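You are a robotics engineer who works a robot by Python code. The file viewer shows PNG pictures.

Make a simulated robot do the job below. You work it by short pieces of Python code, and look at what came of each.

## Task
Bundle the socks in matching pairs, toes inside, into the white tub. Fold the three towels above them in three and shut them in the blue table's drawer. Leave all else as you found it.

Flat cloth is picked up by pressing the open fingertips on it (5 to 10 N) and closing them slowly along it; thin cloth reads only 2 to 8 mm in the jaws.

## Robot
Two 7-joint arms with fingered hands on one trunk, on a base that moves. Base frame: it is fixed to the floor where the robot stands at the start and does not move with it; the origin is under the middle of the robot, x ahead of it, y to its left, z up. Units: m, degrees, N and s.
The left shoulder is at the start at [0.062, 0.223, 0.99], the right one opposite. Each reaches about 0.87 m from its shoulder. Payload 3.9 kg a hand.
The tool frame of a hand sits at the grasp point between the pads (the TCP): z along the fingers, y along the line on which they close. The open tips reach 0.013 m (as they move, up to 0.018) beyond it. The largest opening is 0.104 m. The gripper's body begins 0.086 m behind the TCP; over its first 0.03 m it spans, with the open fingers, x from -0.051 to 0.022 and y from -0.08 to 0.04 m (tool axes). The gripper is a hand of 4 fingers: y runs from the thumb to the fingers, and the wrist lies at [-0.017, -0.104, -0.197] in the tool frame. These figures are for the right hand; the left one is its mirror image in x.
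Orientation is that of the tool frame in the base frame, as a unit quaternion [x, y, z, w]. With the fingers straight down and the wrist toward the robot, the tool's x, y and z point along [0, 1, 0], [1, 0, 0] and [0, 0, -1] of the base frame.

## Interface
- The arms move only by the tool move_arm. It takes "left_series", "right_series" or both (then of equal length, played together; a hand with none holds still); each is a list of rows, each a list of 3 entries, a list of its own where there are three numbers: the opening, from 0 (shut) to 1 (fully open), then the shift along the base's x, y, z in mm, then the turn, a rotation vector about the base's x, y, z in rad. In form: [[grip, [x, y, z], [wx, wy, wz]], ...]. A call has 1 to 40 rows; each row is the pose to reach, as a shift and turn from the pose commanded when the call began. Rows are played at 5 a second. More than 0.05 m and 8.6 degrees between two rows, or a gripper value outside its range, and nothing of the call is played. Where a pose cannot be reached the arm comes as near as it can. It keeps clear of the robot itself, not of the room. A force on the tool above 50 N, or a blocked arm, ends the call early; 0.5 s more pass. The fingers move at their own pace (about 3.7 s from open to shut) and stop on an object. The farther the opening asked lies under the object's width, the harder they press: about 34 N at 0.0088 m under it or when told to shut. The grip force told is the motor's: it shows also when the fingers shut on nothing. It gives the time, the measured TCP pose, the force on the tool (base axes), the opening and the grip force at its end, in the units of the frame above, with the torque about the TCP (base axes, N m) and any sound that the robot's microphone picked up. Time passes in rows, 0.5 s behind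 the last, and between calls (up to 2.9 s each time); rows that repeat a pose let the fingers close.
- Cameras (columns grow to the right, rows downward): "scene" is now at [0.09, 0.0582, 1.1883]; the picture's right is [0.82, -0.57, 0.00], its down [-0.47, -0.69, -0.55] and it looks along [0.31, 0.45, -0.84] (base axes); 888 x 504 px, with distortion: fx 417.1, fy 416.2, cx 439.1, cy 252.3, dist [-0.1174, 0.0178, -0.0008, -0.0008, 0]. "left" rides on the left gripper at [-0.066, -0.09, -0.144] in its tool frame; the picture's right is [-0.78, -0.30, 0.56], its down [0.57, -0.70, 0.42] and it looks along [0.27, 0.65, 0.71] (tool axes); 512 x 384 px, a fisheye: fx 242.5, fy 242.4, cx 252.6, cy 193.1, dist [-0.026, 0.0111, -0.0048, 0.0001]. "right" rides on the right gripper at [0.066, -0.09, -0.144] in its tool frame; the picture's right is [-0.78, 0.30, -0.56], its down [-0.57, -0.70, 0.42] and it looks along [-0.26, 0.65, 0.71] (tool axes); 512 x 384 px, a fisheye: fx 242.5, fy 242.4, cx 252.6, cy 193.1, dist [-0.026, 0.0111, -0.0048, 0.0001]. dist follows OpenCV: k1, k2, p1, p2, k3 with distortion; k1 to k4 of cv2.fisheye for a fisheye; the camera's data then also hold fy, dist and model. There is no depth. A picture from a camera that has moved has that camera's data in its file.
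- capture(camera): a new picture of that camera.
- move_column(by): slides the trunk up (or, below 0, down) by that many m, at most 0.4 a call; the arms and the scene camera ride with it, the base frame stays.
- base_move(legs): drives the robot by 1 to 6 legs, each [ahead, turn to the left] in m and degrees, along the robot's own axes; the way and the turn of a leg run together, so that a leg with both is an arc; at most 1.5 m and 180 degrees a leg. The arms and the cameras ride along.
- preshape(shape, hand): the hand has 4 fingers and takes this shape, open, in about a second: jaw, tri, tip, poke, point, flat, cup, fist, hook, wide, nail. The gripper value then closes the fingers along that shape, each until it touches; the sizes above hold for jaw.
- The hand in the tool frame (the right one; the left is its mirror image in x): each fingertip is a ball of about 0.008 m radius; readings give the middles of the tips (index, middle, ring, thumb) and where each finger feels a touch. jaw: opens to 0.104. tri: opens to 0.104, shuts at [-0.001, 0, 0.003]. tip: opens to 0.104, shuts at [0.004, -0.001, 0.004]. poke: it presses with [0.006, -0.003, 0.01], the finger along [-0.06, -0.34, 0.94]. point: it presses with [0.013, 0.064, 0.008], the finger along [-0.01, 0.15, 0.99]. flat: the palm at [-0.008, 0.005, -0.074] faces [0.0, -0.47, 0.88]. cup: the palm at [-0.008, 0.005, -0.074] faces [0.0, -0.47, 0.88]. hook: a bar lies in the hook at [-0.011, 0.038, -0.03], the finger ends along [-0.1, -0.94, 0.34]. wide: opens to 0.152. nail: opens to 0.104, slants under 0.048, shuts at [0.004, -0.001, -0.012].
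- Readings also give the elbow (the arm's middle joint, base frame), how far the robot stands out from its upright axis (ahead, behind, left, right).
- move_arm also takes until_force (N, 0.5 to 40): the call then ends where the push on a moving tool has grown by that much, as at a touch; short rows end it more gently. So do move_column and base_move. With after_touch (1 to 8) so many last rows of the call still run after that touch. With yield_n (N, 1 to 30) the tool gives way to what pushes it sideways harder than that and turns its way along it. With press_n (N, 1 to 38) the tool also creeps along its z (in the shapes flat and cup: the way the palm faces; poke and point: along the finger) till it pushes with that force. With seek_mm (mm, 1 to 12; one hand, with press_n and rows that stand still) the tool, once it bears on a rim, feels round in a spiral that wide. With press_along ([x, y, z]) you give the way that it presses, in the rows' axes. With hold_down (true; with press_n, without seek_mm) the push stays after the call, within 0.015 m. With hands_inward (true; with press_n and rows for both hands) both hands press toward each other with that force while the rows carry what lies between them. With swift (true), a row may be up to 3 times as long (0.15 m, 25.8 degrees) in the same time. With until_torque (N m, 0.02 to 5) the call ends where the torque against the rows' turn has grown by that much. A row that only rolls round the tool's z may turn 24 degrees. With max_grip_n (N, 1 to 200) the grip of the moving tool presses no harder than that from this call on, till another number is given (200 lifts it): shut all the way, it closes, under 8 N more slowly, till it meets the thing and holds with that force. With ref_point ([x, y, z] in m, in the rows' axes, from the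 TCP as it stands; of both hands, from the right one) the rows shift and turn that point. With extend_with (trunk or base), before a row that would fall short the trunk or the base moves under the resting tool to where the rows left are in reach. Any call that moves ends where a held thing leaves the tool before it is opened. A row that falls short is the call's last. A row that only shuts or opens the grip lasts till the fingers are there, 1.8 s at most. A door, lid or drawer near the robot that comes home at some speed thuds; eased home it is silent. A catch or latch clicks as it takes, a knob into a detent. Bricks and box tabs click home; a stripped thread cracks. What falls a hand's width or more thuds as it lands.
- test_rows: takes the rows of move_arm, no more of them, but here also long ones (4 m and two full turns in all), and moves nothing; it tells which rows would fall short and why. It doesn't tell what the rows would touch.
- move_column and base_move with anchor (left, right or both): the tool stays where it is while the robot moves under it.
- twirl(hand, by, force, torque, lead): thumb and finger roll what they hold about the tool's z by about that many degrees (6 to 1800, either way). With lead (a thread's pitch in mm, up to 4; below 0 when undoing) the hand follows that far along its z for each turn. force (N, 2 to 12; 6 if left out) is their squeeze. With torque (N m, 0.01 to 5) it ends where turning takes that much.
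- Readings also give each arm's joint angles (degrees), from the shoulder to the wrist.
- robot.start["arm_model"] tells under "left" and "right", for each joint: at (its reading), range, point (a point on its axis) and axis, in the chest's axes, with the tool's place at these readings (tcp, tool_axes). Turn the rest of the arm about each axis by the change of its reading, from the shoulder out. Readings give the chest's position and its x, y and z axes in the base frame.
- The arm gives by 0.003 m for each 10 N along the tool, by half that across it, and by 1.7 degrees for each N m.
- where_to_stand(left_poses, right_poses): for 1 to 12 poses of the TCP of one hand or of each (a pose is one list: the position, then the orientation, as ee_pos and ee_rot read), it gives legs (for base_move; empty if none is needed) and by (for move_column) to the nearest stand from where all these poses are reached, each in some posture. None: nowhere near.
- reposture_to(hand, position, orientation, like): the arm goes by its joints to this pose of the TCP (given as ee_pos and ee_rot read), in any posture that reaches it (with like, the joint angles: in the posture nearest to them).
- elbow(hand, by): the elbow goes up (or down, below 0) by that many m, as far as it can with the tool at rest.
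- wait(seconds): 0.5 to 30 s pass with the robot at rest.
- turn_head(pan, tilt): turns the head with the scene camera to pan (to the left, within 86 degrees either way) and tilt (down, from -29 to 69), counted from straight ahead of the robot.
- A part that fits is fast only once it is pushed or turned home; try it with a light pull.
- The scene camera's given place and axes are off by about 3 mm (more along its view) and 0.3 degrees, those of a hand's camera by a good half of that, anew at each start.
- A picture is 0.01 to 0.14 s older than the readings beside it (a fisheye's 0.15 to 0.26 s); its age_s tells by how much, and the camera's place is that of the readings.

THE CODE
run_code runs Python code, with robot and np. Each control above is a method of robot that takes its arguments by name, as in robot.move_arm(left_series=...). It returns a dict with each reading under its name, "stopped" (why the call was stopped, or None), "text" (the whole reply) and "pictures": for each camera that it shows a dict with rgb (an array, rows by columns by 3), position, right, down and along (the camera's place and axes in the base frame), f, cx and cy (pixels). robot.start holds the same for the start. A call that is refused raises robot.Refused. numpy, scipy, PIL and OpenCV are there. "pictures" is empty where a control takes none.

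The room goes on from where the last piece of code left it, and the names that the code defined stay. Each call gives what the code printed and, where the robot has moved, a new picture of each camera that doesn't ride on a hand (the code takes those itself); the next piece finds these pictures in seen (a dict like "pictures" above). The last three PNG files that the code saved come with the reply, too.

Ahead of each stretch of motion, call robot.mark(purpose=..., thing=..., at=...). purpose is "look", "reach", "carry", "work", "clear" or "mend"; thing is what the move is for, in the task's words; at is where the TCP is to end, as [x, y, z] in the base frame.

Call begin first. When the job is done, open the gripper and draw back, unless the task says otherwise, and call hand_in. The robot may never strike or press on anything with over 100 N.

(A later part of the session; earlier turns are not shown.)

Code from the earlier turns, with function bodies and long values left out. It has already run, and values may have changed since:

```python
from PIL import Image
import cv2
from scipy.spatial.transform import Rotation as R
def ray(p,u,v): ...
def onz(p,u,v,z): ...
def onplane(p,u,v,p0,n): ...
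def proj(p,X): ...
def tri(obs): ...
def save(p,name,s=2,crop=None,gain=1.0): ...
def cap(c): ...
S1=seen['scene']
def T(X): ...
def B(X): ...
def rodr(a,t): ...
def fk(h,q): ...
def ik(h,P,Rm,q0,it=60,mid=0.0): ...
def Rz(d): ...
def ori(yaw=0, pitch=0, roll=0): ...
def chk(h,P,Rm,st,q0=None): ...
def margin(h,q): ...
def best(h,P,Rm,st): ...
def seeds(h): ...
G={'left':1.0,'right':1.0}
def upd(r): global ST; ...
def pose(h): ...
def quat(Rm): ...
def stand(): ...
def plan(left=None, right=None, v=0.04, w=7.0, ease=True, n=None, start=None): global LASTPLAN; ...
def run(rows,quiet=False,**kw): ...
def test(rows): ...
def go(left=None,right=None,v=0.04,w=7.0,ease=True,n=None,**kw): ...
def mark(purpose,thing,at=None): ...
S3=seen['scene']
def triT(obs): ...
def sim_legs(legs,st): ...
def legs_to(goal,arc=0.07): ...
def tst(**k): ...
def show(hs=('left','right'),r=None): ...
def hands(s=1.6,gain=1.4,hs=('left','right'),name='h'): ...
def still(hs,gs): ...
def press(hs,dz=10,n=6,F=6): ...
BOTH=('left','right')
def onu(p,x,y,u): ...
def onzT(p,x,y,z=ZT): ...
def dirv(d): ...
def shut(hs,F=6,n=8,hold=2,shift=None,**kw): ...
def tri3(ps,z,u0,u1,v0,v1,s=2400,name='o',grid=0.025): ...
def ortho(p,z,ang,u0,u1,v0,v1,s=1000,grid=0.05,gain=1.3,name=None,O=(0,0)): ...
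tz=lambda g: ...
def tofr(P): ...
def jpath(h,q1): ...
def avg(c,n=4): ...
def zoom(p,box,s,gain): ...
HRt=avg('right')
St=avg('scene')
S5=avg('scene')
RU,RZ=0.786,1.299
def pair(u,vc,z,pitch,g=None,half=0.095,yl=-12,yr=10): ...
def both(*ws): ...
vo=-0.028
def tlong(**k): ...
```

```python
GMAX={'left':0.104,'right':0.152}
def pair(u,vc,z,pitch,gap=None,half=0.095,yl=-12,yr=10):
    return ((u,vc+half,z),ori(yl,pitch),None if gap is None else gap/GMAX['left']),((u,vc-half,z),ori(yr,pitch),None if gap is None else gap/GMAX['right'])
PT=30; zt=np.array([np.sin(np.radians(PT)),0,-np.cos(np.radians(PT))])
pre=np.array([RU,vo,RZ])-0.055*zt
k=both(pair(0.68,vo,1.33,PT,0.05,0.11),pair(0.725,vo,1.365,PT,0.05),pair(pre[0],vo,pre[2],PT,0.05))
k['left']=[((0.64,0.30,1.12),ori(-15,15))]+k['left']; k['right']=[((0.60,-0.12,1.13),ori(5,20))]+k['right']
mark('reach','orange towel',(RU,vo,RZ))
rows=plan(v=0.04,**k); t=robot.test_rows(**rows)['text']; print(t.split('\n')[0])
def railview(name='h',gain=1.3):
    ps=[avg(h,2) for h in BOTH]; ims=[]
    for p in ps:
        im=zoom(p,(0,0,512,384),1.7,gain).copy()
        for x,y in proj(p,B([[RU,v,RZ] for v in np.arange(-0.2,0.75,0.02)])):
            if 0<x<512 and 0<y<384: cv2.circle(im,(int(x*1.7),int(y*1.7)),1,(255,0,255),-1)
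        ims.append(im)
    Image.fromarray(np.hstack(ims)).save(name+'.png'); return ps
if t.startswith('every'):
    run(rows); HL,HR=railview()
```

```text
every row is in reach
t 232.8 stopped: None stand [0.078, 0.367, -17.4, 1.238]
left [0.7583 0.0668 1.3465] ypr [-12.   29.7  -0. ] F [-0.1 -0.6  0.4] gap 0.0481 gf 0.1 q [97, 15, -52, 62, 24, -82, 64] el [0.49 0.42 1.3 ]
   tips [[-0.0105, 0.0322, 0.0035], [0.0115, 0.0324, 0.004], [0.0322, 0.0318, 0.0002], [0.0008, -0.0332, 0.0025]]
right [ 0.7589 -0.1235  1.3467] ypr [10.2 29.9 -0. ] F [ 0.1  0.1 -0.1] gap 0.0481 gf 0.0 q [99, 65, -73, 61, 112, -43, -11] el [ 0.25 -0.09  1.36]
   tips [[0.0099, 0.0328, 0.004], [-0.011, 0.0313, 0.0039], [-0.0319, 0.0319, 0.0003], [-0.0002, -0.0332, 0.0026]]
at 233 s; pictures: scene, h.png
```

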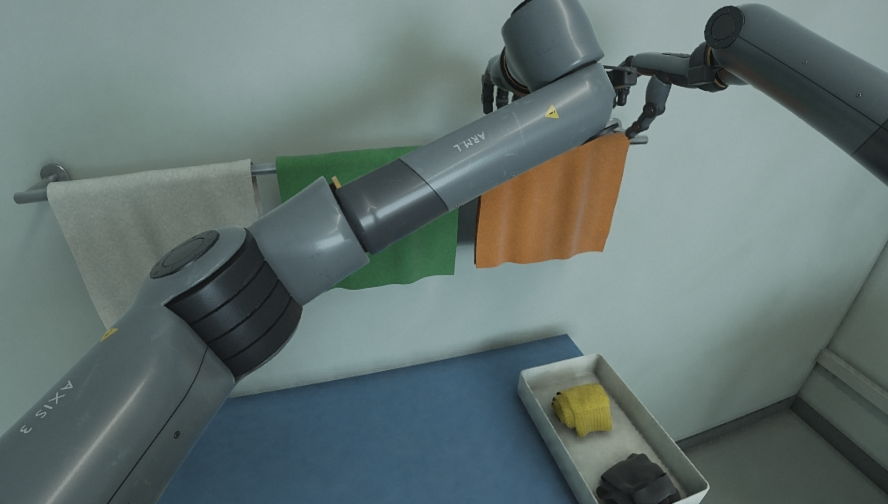

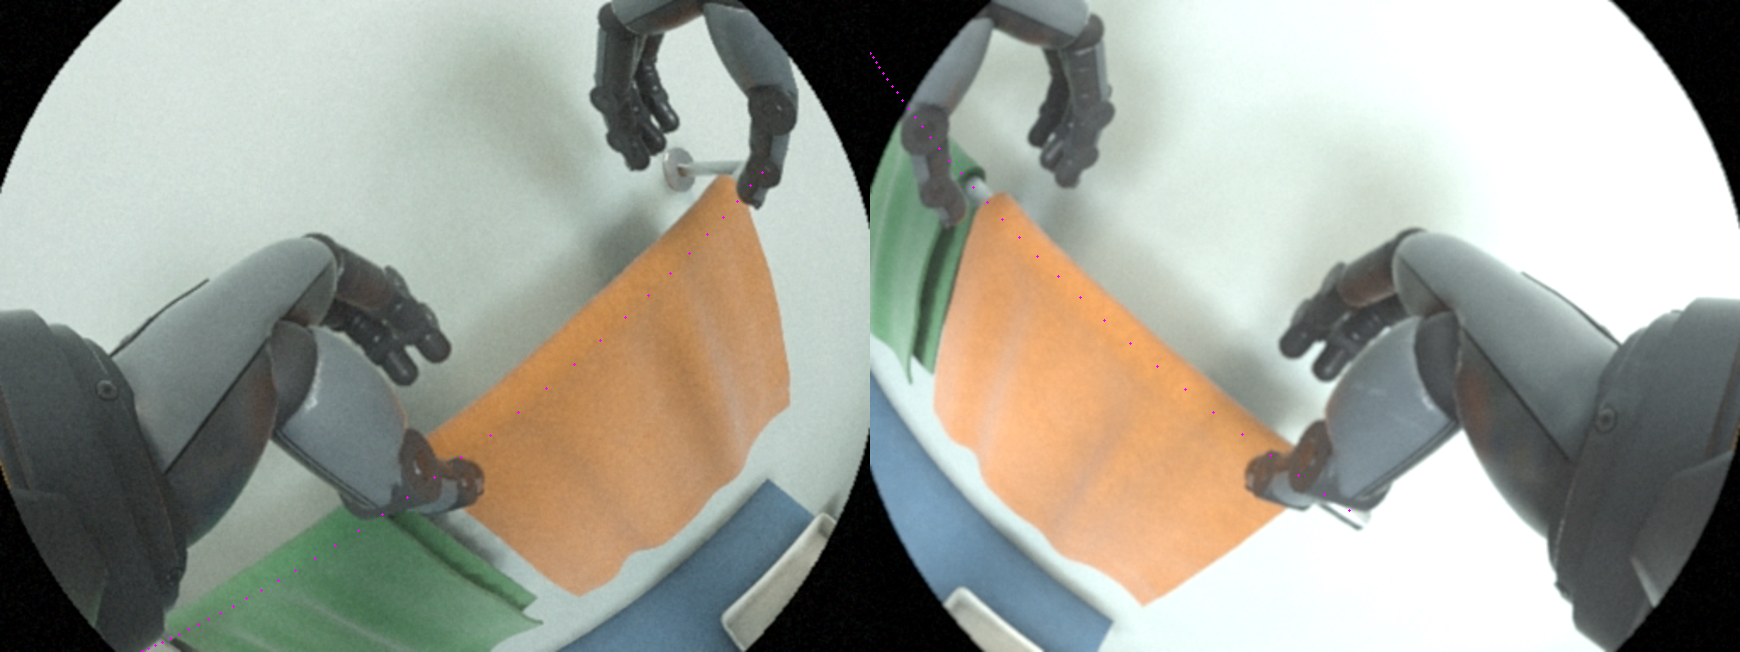

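```python
c=np.array([RU,vo,RZ])+0.001*zt
go(**both(pair(c[0],vo,c[2],PT,0.046)),v=0.015)
rows={h+'_series':[[g/GMAX[h],[0,0,0],[0,0,0]] for g in [0.038,0.03,0.024,0.018,0.012,0.006,0,0]] for h in BOTH}
run(rows,max_grip_n=5)
HL,HR=hands(gain=1.2)
```

```text
t 234.5 stopped: None stand [0.078, 0.367, -17.4, 1.239]
left [0.7867 0.0666 1.2978] ypr [-12.   29.9  -0. ] F [ 0.2 -0.2 -0.1] gap 0.0468 gf 0.2 q [92, 16, -56, 61, 22, -76, 66] el [0.49 0.42 1.28]
   tips [[-0.0105, 0.0315, 0.0048], [0.0107, 0.0313, 0.0035], [0.0322, 0.0318, 0.0002], [0.0001, -0.0319, 0.0038]]
right [ 0.7865 -0.1228  1.2973] ypr [10.  29.9 -0. ] F [-0.1 -0.4  0.2] gap 0.0465 gf 0.0 q [95, 60, -73, 57, 113, -38, -14] el [ 0.27 -0.09  1.34]
   tips [[0.0097, 0.0307, 0.004], [-0.0114, 0.0311, 0.0039], [-0.0319, 0.0319, 0.0003], [-0.0003, -0.0322, 0.0024]]
t 238.1 stopped: None stand [0.078, 0.367, -17.4, 1.239]
left [0.7909 0.0681 1.2963] ypr [-11.9  29.8   0. ] F [ 6.3 -0.8  0.8] gap 0.02 gf 5.0 q [92, 16, -56, 60, 22, -76, 66] el [0.49 0.42 1.28]
   tips [[-0.0094, 0.0212, 0.0051], [0.0118, 0.0164, 0.0043], [0.0311, 0.0128, 0.001], [-0.0009, -0.0141, 0.0023]]
right [ 0.7877 -0.1231  1.2969] ypr [10.  29.8  0. ] F [ 1.8  0.6 -0.5] gap 0.0255 gf 5.3 q [95, 61, -74, 58, 113, -38, -14] el [ 0.27 -0.09  1.34]
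   tips [[0.0084, 0.0202, 0.0037], [-0.0111, 0.0217, 0.0027], [-0.031, 0.0165, 0.0004], [0.0004, -0.0176, 0.0021]]
  | left_mean force: [3.12, 0.6, 0.61]
  | right_mean force: [0.31, 0.03, 0.33]
at 238 s; pictures: scene, h.png
```

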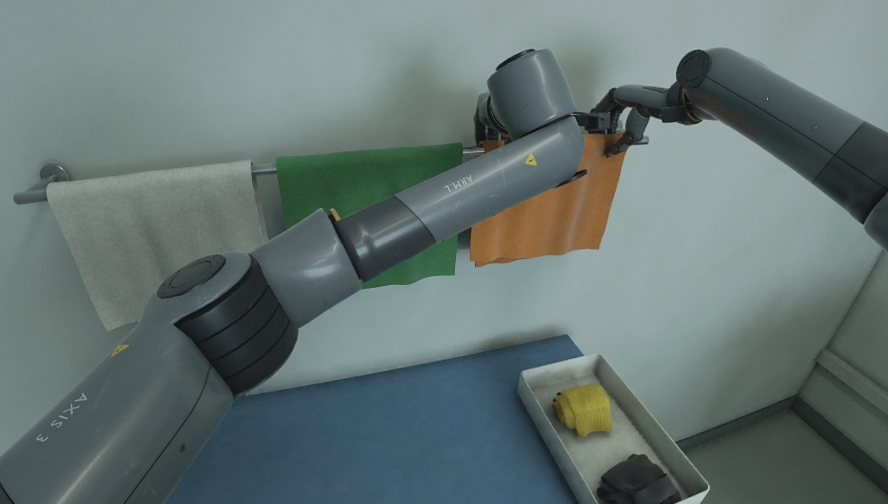

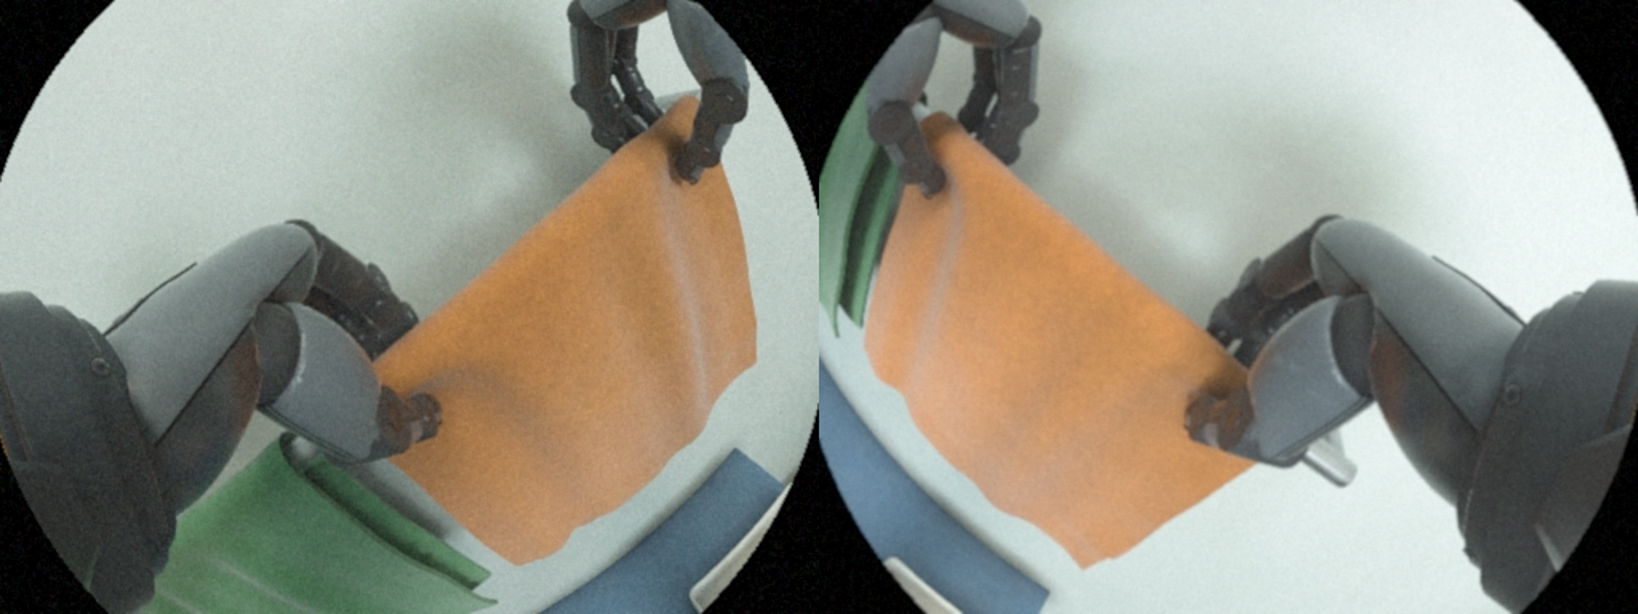

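```python
mark('work','orange towel',(RU-0.05,vo,RZ-0.02))
n=14
rows={h+'_series':[[0,B(-zt*28*(i+1)/n+np.array([o,0,0])*min(1,(i+1)/3)).tolist(),[0,0,0]] for i in range(n)] for h,o in (('left',4),('right',1.5))}
run(rows,max_grip_n=5)
HL,HR=hands(gain=1.2)
```

```text
t 240.8 stopped: stopped in row 11 (right hand): the held thing left the tool; the commanded pose is now the measured one stand [0.078, 0.367, -17.4, 1.24]
left [0.7809 0.0672 1.3156] ypr [-12.   30.    0.1] F [ 1.4 -0.1  1.7] gap 0.0179 gf 4.8 q [94, 15, -55, 60, 23, -78, 66] el [0.49 0.42 1.29]
   tips [[-0.0075, 0.0161, 0.0035], [0.0108, 0.0152, 0.0029], [0.03, 0.0106, 0.0004], [-0.0012, -0.0128, 0.0024]]
right [ 0.7756 -0.1225  1.3159] ypr [10.  29.9 -0. ] F [ 0.  -0.2  0.2] gap 0.012 gf 0.1 q [96, 62, -73, 59, 112, -40, -13] el [ 0.26 -0.09  1.35]
   tips [[0.0087, 0.0126, 0.0044], [-0.0107, 0.0168, 0.0036], [-0.0297, 0.0124, 0.0003], [0.0002, -0.0135, 0.003]]
  | stopped in row 11 (right hand): the held thing left the tool; the commanded pose is now the measured one
at 241 s; pictures: scene, h.png
```

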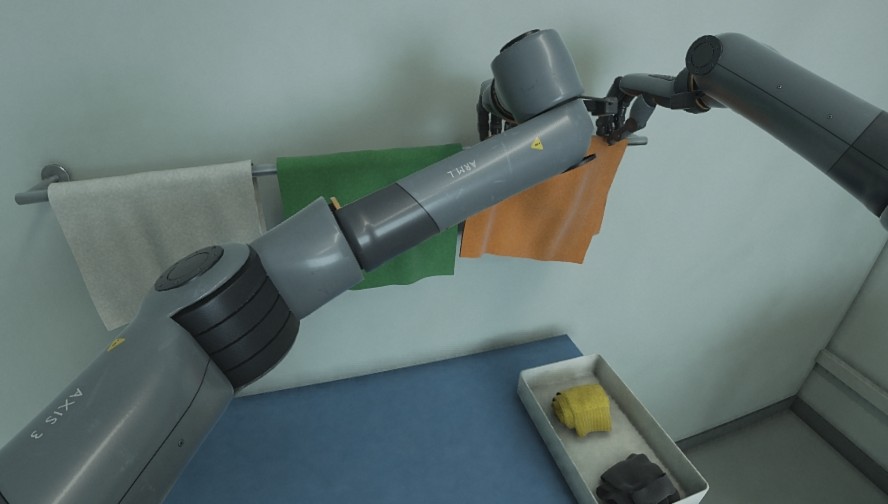

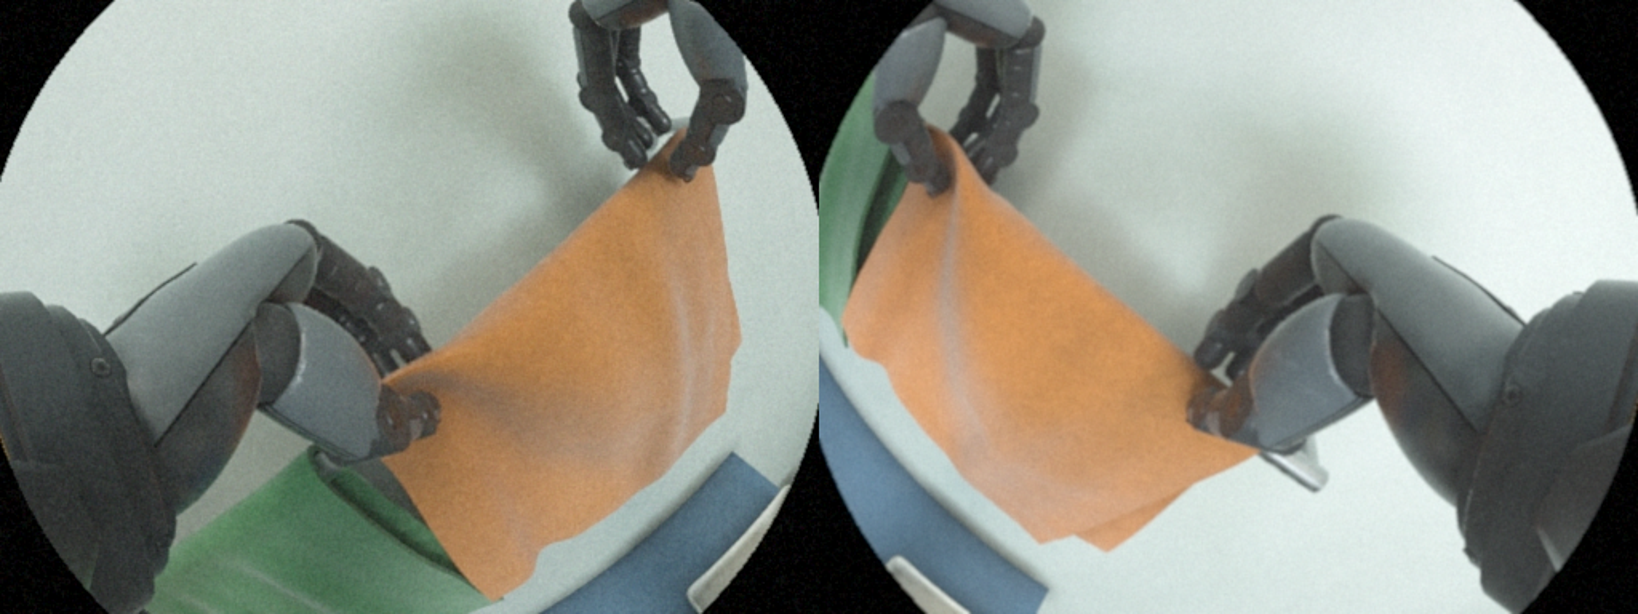

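```python
run({'left_series':[[0,B(-zt*6*min(1,max(0,i-2)/5)).tolist(),[0,0,0]] for i in range(9)]},max_grip_n=15)
mark('mend','orange towel',(RU,vo-0.095,RZ))
c=np.array([RU+0.002,vo-0.095,RZ])-0.002*zt
go(right=[(pose('right')[0],None,0.04/0.152)],n=4,ease=False,quiet=True)
go(right=[(c,None,0.04/0.152)],v=0.008)
run({'right_series':[[g/0.152,[0,0,0],[0,0,0]] for g in [0.03,0.02,0.01,0,0]]},max_grip_n=15)
HL,HR=hands(gain=1.2)
```

```text
t 245.4 stopped: None stand [0.078, 0.367, -17.4, 1.24]
left [0.7773 0.0675 1.3218] ypr [-12.   30.    0.1] F [ 0.6 -0.2  0.6] gap 0.0083 gf 14.5 q [94, 15, -54, 60, 23, -78, 65] el [0.49 0.42 1.29]
   tips [[-0.008, 0.0099, 0.0032], [0.0115, 0.0108, 0.0024], [0.0308, 0.006, 0.0008], [0.0, -0.0084, 0.0015]]
t 250.1 stopped: None stand [0.078, 0.367, -17.4, 1.24]
right [ 0.7877 -0.1231  1.3011] ypr [10.2 29.9 -0. ] F [-0.  -0.3  0.1] gap 0.0385 gf 0.1 q [95, 59, -72, 56, 112, -40, -15] el [ 0.27 -0.08  1.34]
   tips [[0.0087, 0.0268, 0.0039], [-0.0107, 0.0272, 0.0043], [-0.0327, 0.0275, 0.0002], [0.0003, -0.0287, 0.003]]
t 252.2 stopped: None stand [0.078, 0.367, -17.4, 1.24]
right [ 0.7863 -0.1245  1.3006] ypr [ 9.9 29.9  0.1] F [-3.3  0.1  0.1] gap 0.0208 gf 15.4 q [95, 60, -72, 56, 112, -39, -15] el [ 0.27 -0.09  1.34]
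   tips [[0.0082, 0.0186, 0.004], [-0.0107, 0.0161, 0.0029], [-0.0305, 0.0141, -0.0008], [0.0002, -0.0175, 0.0023]]
  | left_mean force: [0.26, -0.12, 0.86]
  | right_mean force: [-1.35, -0.63, 0.03]
at 253 s; pictures: scene, h.png
```

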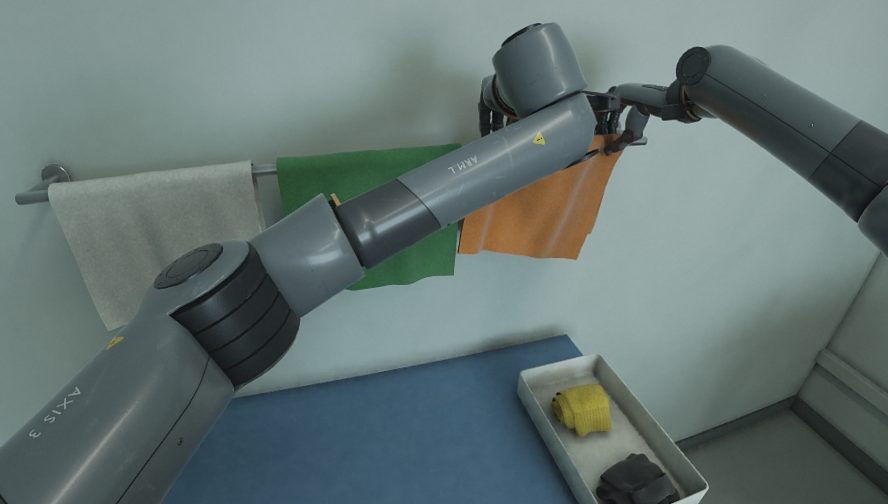

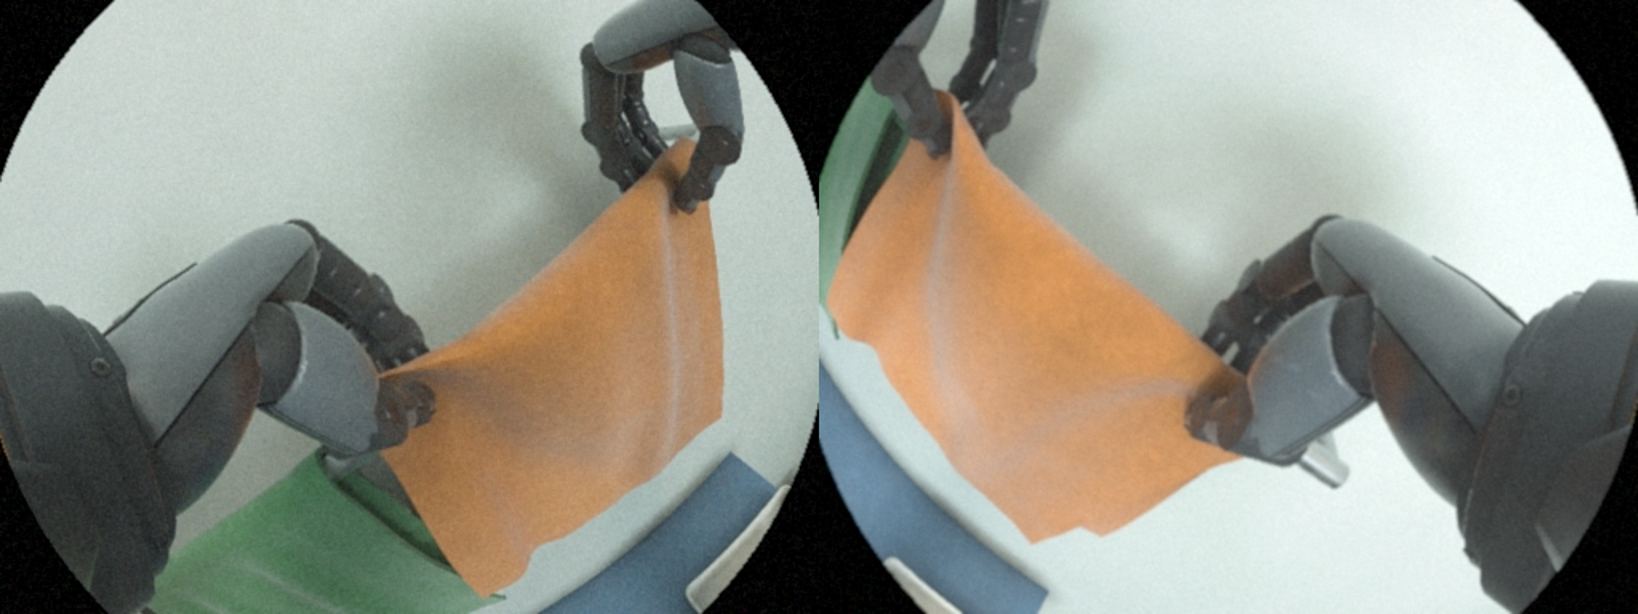

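```python
n=18
rows={'right_series':[[0,B(-zt*23*(i+1)/n+np.array([-1.5,0,0])*min(1,(i+1)/3)).tolist(),[0,0,0]] for i in range(n)]}
run(rows,max_grip_n=15)
HL,HR=hands(gain=1.2)
```

```text
t 259.6 stopped: None stand [0.078, 0.367, -17.4, 1.24]
right [ 0.774  -0.1236  1.3205] ypr [10.  29.9 -0. ] F [ 0.2 -0.2 -0.2] gap 0.0073 gf 14.9 q [96, 62, -72, 59, 112, -41, -13] el [ 0.26 -0.09  1.35]
   tips [[0.008, 0.0108, 0.004], [-0.0108, 0.0103, 0.0041], [-0.0302, 0.0061, -0.0002], [0.0009, -0.0083, 0.0014]]
at 260 s; pictures: scene, h.png
```

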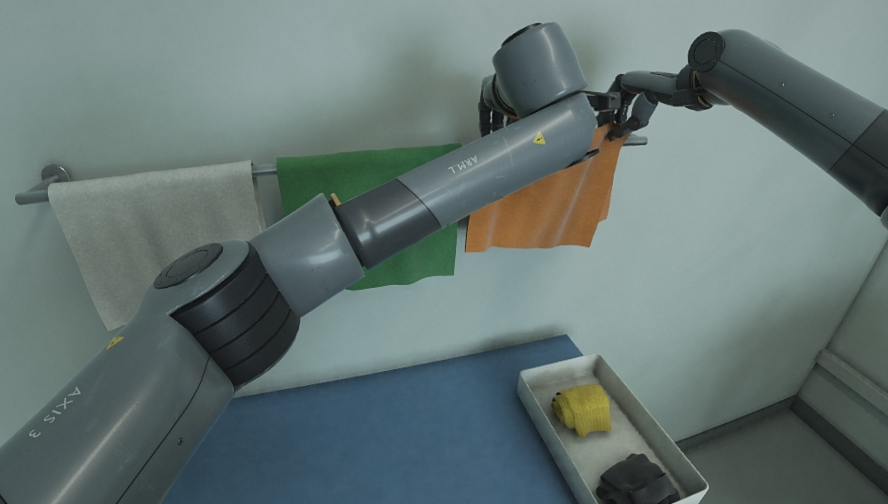

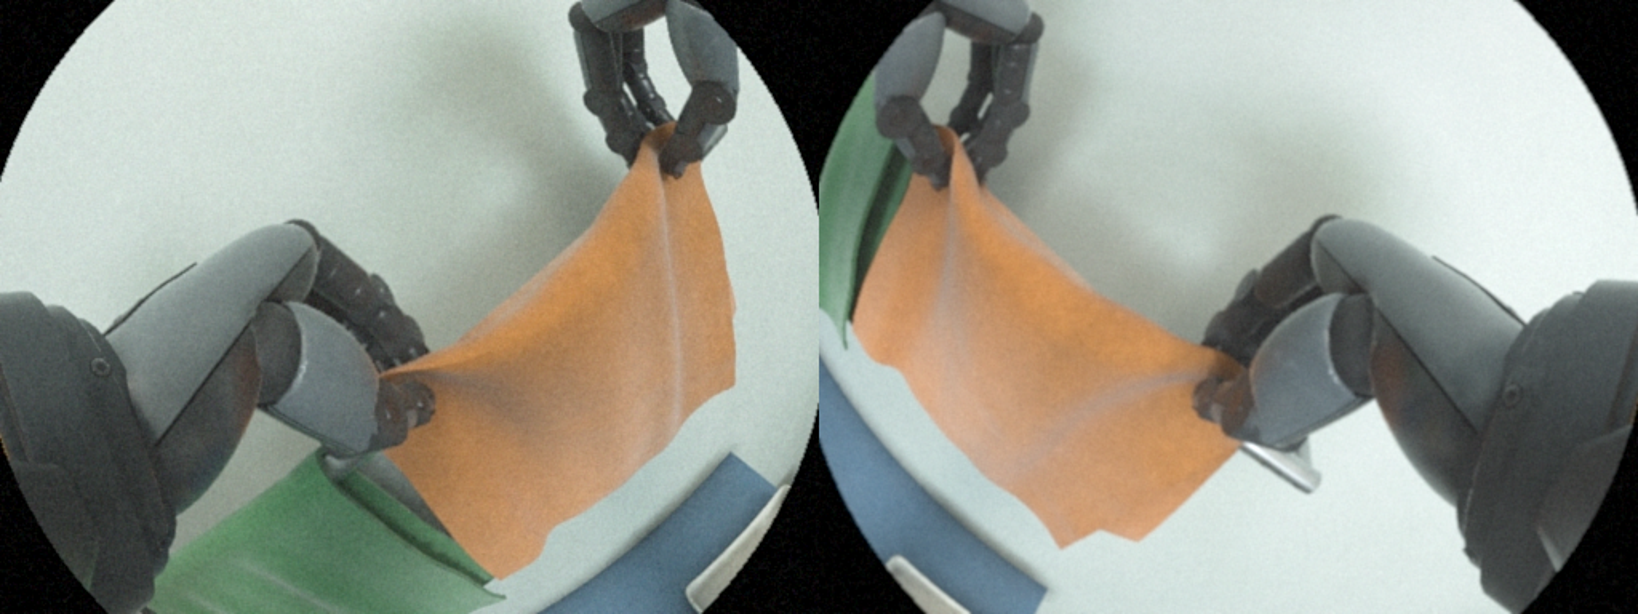

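```python
mark('work','orange towel',(RU-0.057,vo,RZ-0.019))
go(**both(pair(RU-0.035,vo,RZ+0.015,PT,None,0.100),pair(RU-0.056,vo,RZ-0.019,PT,None,0.102)),v=0.01)
HL,HR=hands(gain=1.2)
```

```text
t 261.8 stopped: None stand [0.078, 0.367, -17.4, 1.238]
left [0.7307 0.0739 1.2791] ypr [-12.   30.   -0.1] F [ 0.4 -3.4  0.1] gap 0.0083 gf 15.4 q [86, 18, -55, 77, 18, -87, 70] el [0.5  0.44 1.25]
   tips [[-0.008, 0.0099, 0.0032], [0.0115, 0.0108, 0.0024], [0.0308, 0.006, 0.0008], [0.0, -0.0084, 0.0015]]
right [ 0.7306 -0.1293  1.2797] ypr [10.2 29.9 -0. ] F [0.3 3.2 0. ] gap 0.0073 gf 15.0 q [92, 75, -76, 78, 111, -33, -7] el [ 0.2  -0.13  1.34]
   tips [[0.008, 0.0108, 0.004], [-0.0108, 0.0103, 0.0041], [-0.0302, 0.0061, -0.0002], [0.0009, -0.0068, 0.0013]]
at 262 s; pictures: scene, h.png
```

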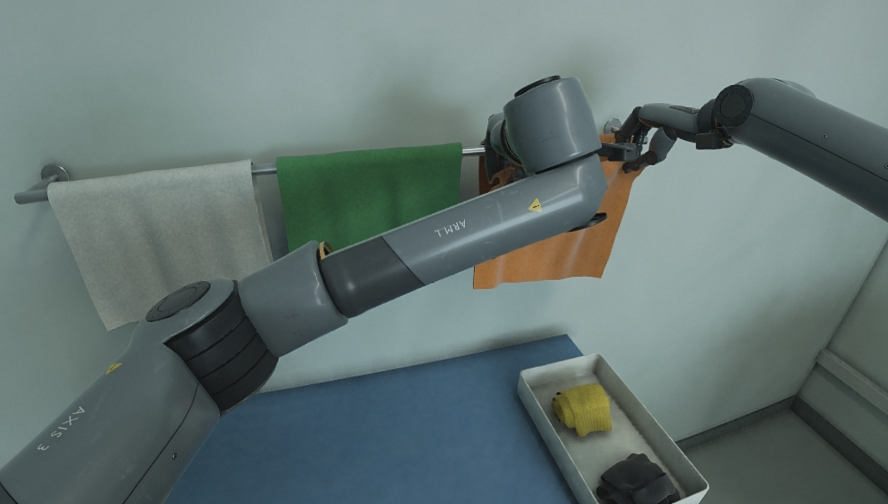

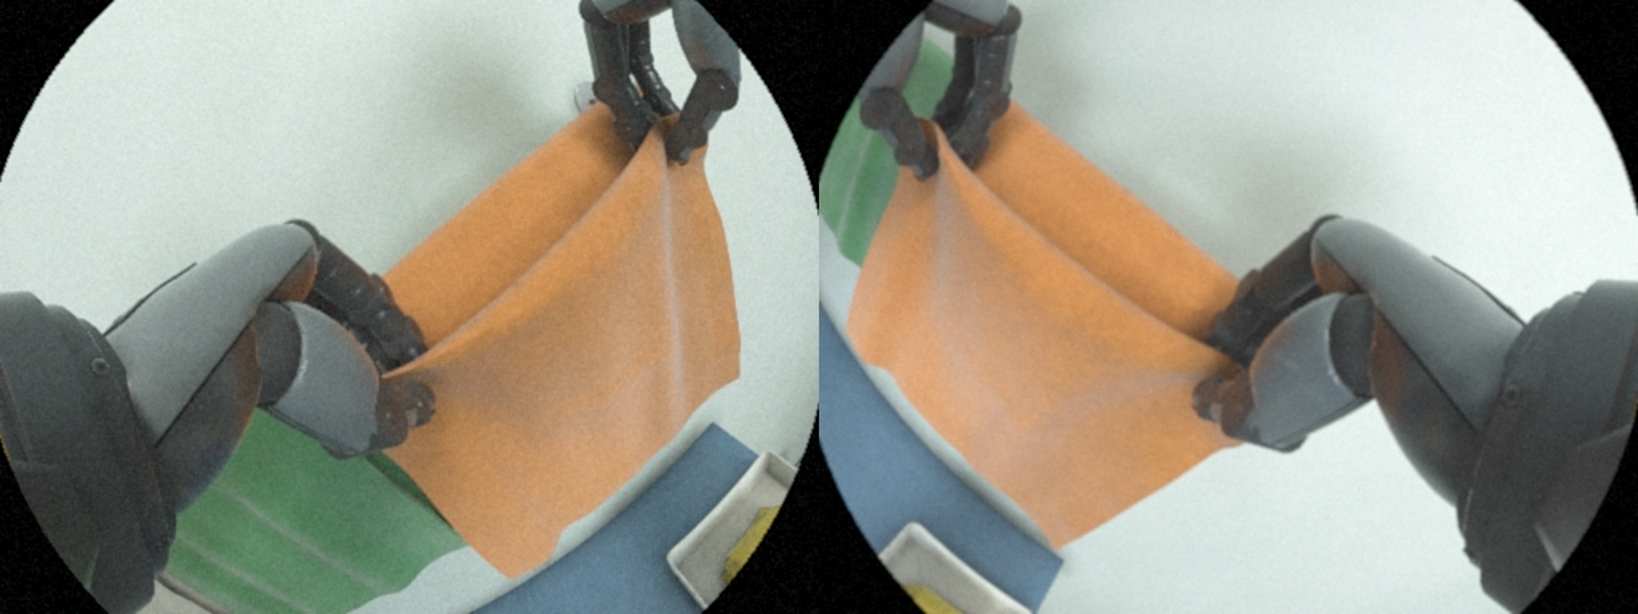

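```python
vr=vo-0.095; vl=vo+0.095
mark('reach','orange towel',(RU,vr,RZ))
go(right=[((RU-0.057,vr-0.001,RZ-0.019),None,0)],n=2,ease=False,quiet=True)
go(right=[((RU-0.063,vr,RZ-0.014),None,0.03/0.152)],n=5,ease=False,quiet=True)
go(right=[((RU-0.065,vr,RZ+0.02),None,0.044/0.152),((RU-0.026,vr,RZ+0.042),None,0.046/0.152)],v=0.015)
HL,HR=hands(gain=1.2)
```

```text
t 266.7 stopped: None stand [0.078, 0.367, -17.4, 1.239]
right [ 0.7592 -0.1229  1.3412] ypr [10.  29.9 -0. ] F [-0.  -0.1  0.1] gap 0.0452 gf 0.1 q [98, 65, -73, 62, 112, -42, -11] el [ 0.25 -0.1   1.36]
   tips [[0.01, 0.0294, 0.004], [-0.0112, 0.0308, 0.0041], [-0.0316, 0.0304, 0.0001], [-0.0006, -0.031, 0.0014]]
at 267 s; pictures: scene, h.png
```

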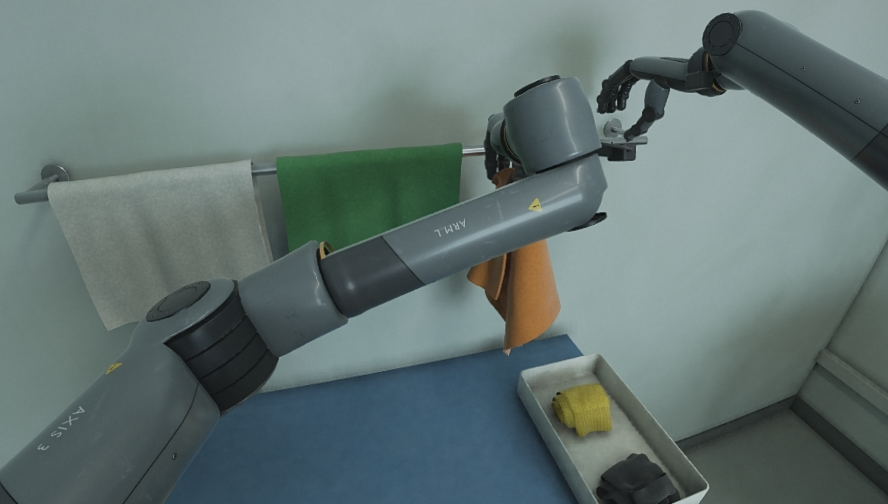

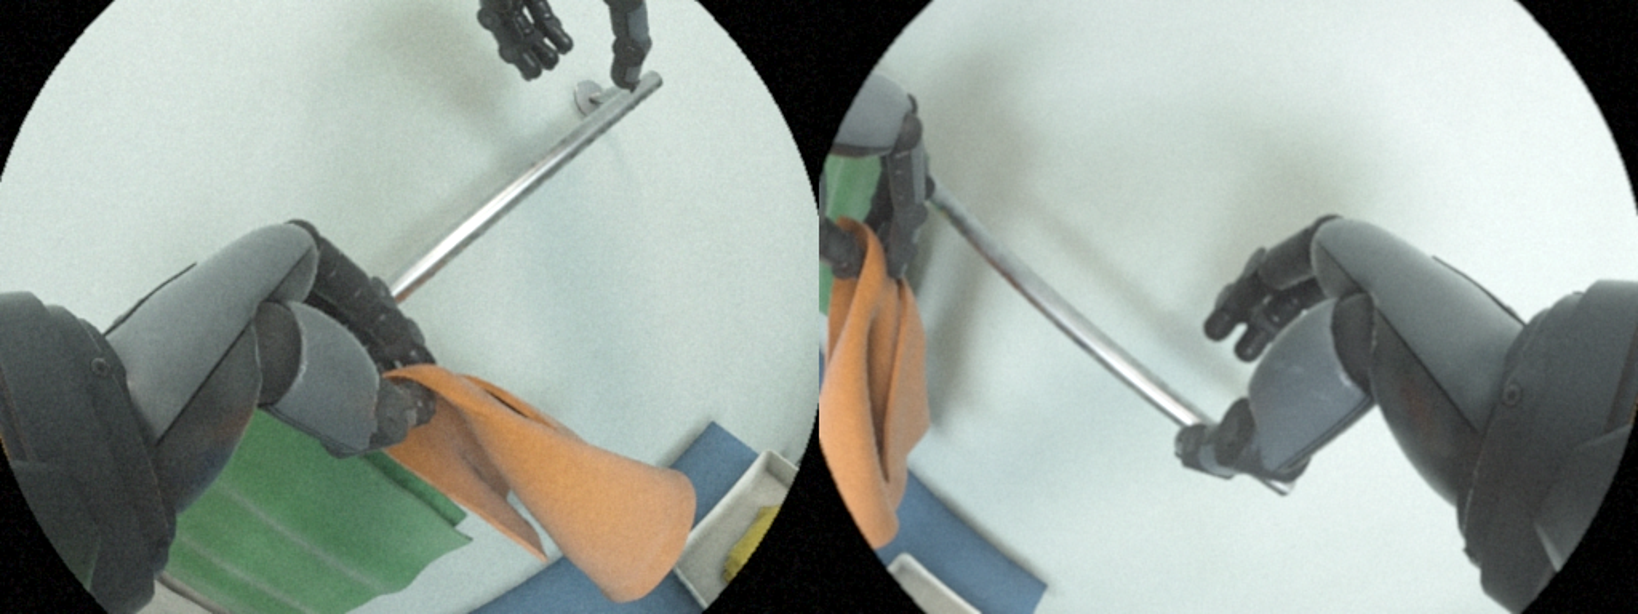

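```python
mark('mend','orange towel',(0.64,0.28,1.17))
rows=plan(left=[((0.68,0.11,1.26),ori(-14,28)),((0.64,0.28,1.17),ori(-18,25))],right=[((0.68,-0.12,1.33),ori(15,30)),((0.60,-0.02,1.05),ori(40,35),0.05/0.152)],v=0.025)
t=robot.test_rows(**rows)['text']; print(t.split('\n')[0])
if t.startswith('every'):
    run(rows); upd(robot.turn_head(pan=12,tilt=45)); HL,HR=hands(gain=1.2); S=cap('scene')
```

```text
every row is in reach
t 271.1 stopped: None stand [0.078, 0.367, -17.4, 1.239]
left [0.64   0.2805 1.1709] ypr [-17.7  25.2  -0.2] F [ 0.1 -0.3 -0.7] gap 0.0047 gf 14.4 q [49, 50, -44, 134, 18, -93, 70] el [0.47 0.66 1.14]
   tips [[-0.0082, 0.0088, 0.0042], [0.0113, 0.0109, 0.0039], [0.0299, 0.0046, 0.0005], [-0.0001, -0.0088, 0.0026]]
right [ 0.6003 -0.0196  1.0502] ypr [40.3 35.  -0.4] F [-0.1 -0.4  0. ] gap 0.0491 gf 0.1 q [37, 79, -38, 101, 143, -34, -64] el [ 0.11 -0.16  1.22]
   tips [[0.0101, 0.0306, 0.0035], [-0.0107, 0.0322, 0.0038], [-0.0327, 0.0326, -0.0004], [0.0005, -0.0331, 0.0016]]
at 274 s; pictures: scene, h.png
```

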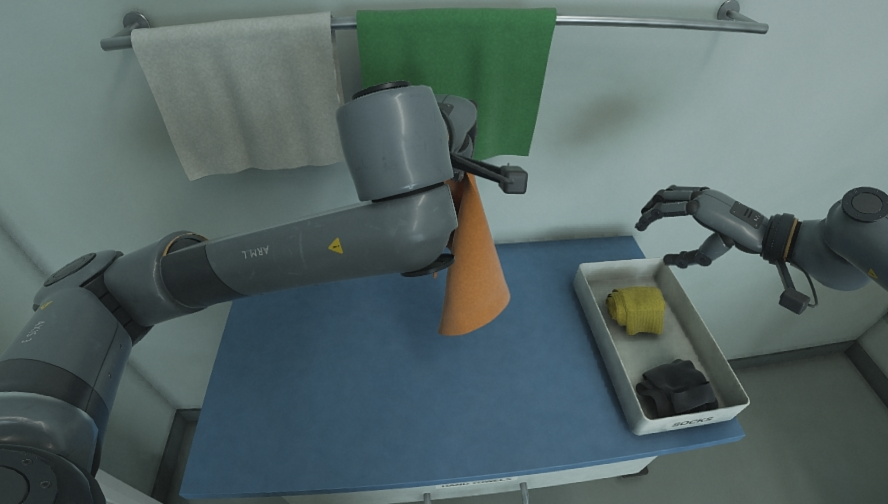

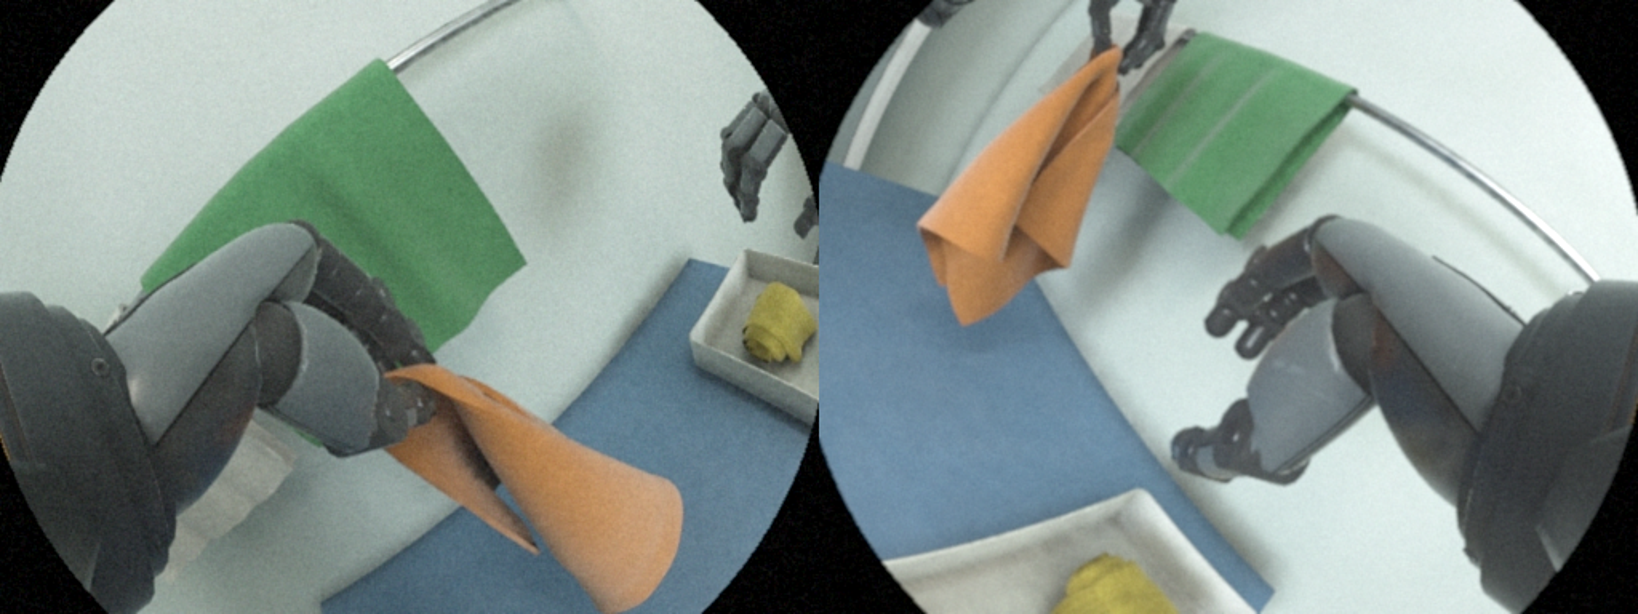

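```python
HL=avg('left');HR=avg('right');S=avg('scene')
Image.fromarray(np.hstack([zoom(HR,(50,15,210,215),4.5,1.1),zoom(S,(410,160,530,340),5,1.6),zoom(HL,(230,204,440,384),5,1.4)[:, 300:]])).save('z.png')
print(T(HR['position']),T(HL['position']))
```

```text
[ 0.43615061 -0.07014195  1.1158    ] [0.4850586  0.26015211 1.2632    ]
at 274 s; pictures: none, as the robot has not moved
```

View /workdir/runs/start0/z.png

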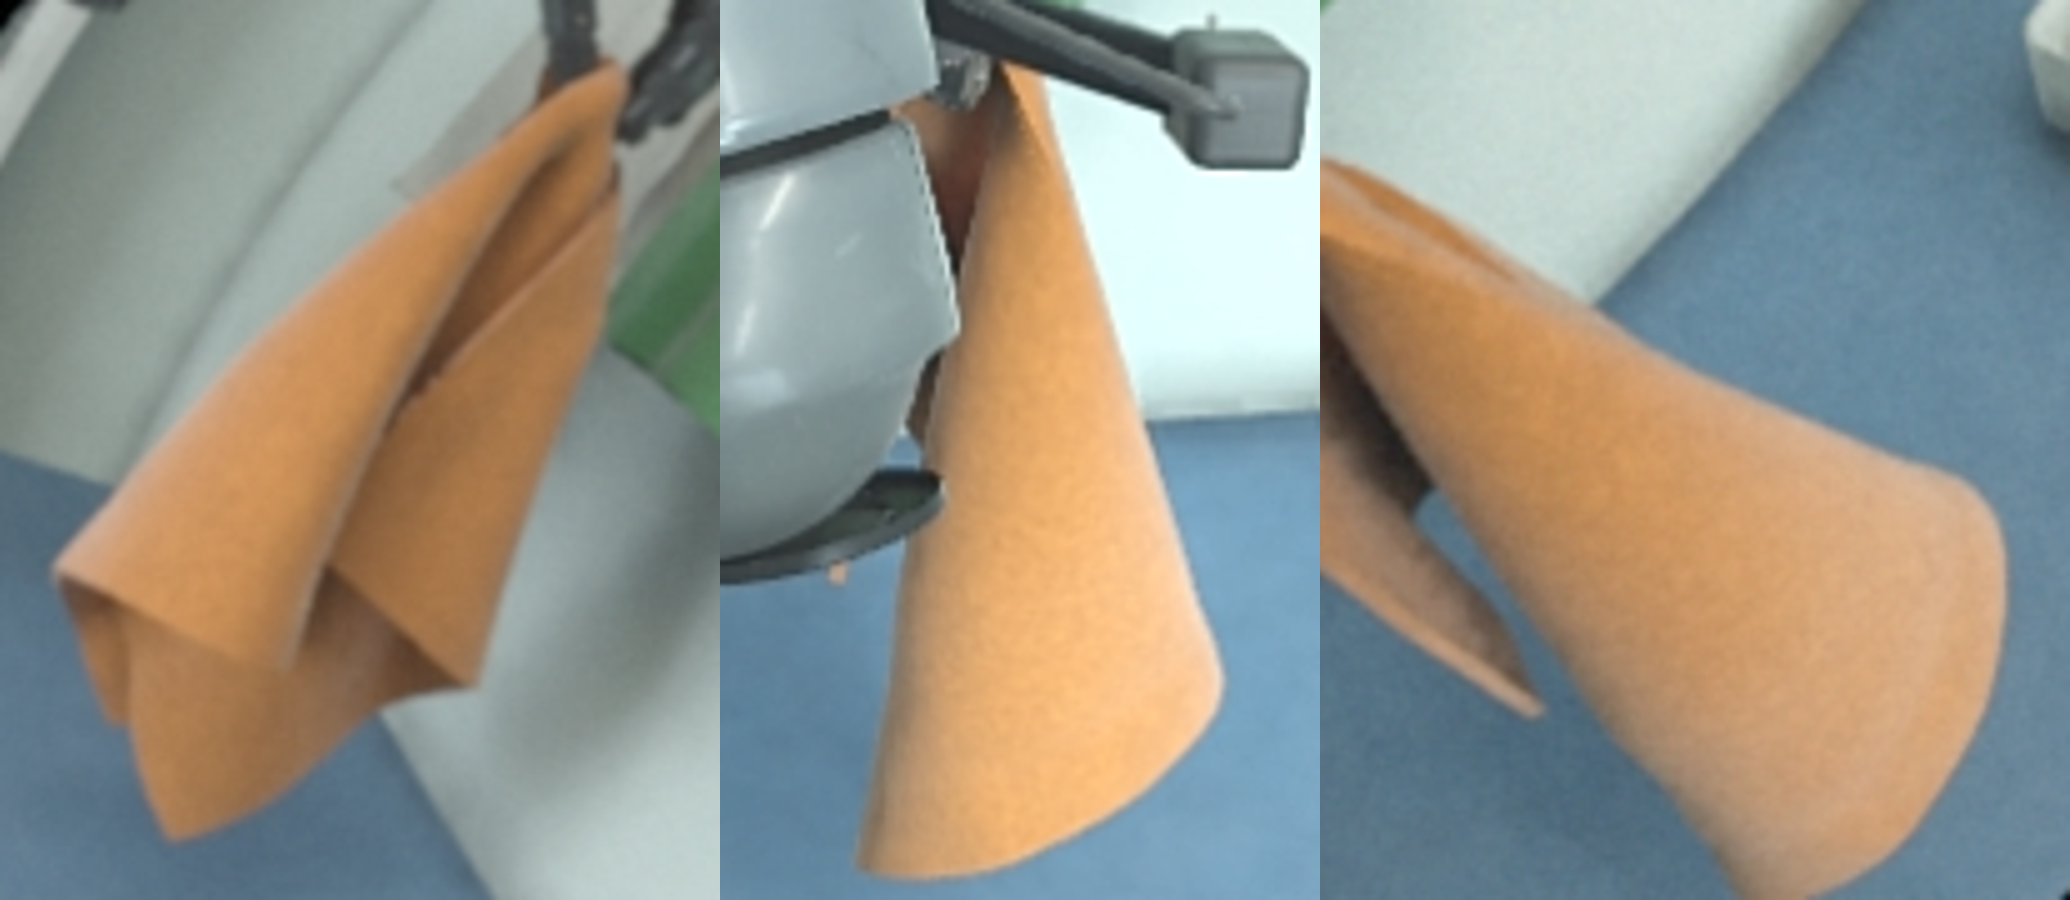

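```python
mark('mend','orange towel',(0.46,0.25,0.83))
rows=plan(left=[((0.685,0.42,1.135),ori(-15,25)),((0.62,0.37,1.03),ori(-18,18)),((0.54,0.31,0.91),ori(-22,8)),((0.47,0.25,0.83),ori(-25,0))],v=0.028)
t=robot.test_rows(**rows)['text']; print(t.split('\n')[0])
if t.startswith('every'):
    run(rows); HL,HR=hands(gain=1.2); S=cap('scene')
```

```text
every row is in reach
t 279.2 stopped: None stand [0.078, 0.367, -17.4, 1.24]
left [0.4707 0.2506 0.8315] ypr [-25.4   0.2   0.1] F [1.  0.8 4.4] gap 0.0044 gf 14.5 q [18, 34, -70, 121, -7, -80, 73] el [0.35 0.66 1.  ]
   tips [[-0.0082, 0.0088, 0.0042], [0.0106, 0.0099, 0.0031], [0.0299, 0.0046, 0.0005], [-0.0001, -0.0088, 0.0026]]
at 279 s; pictures: scene, h.png
```

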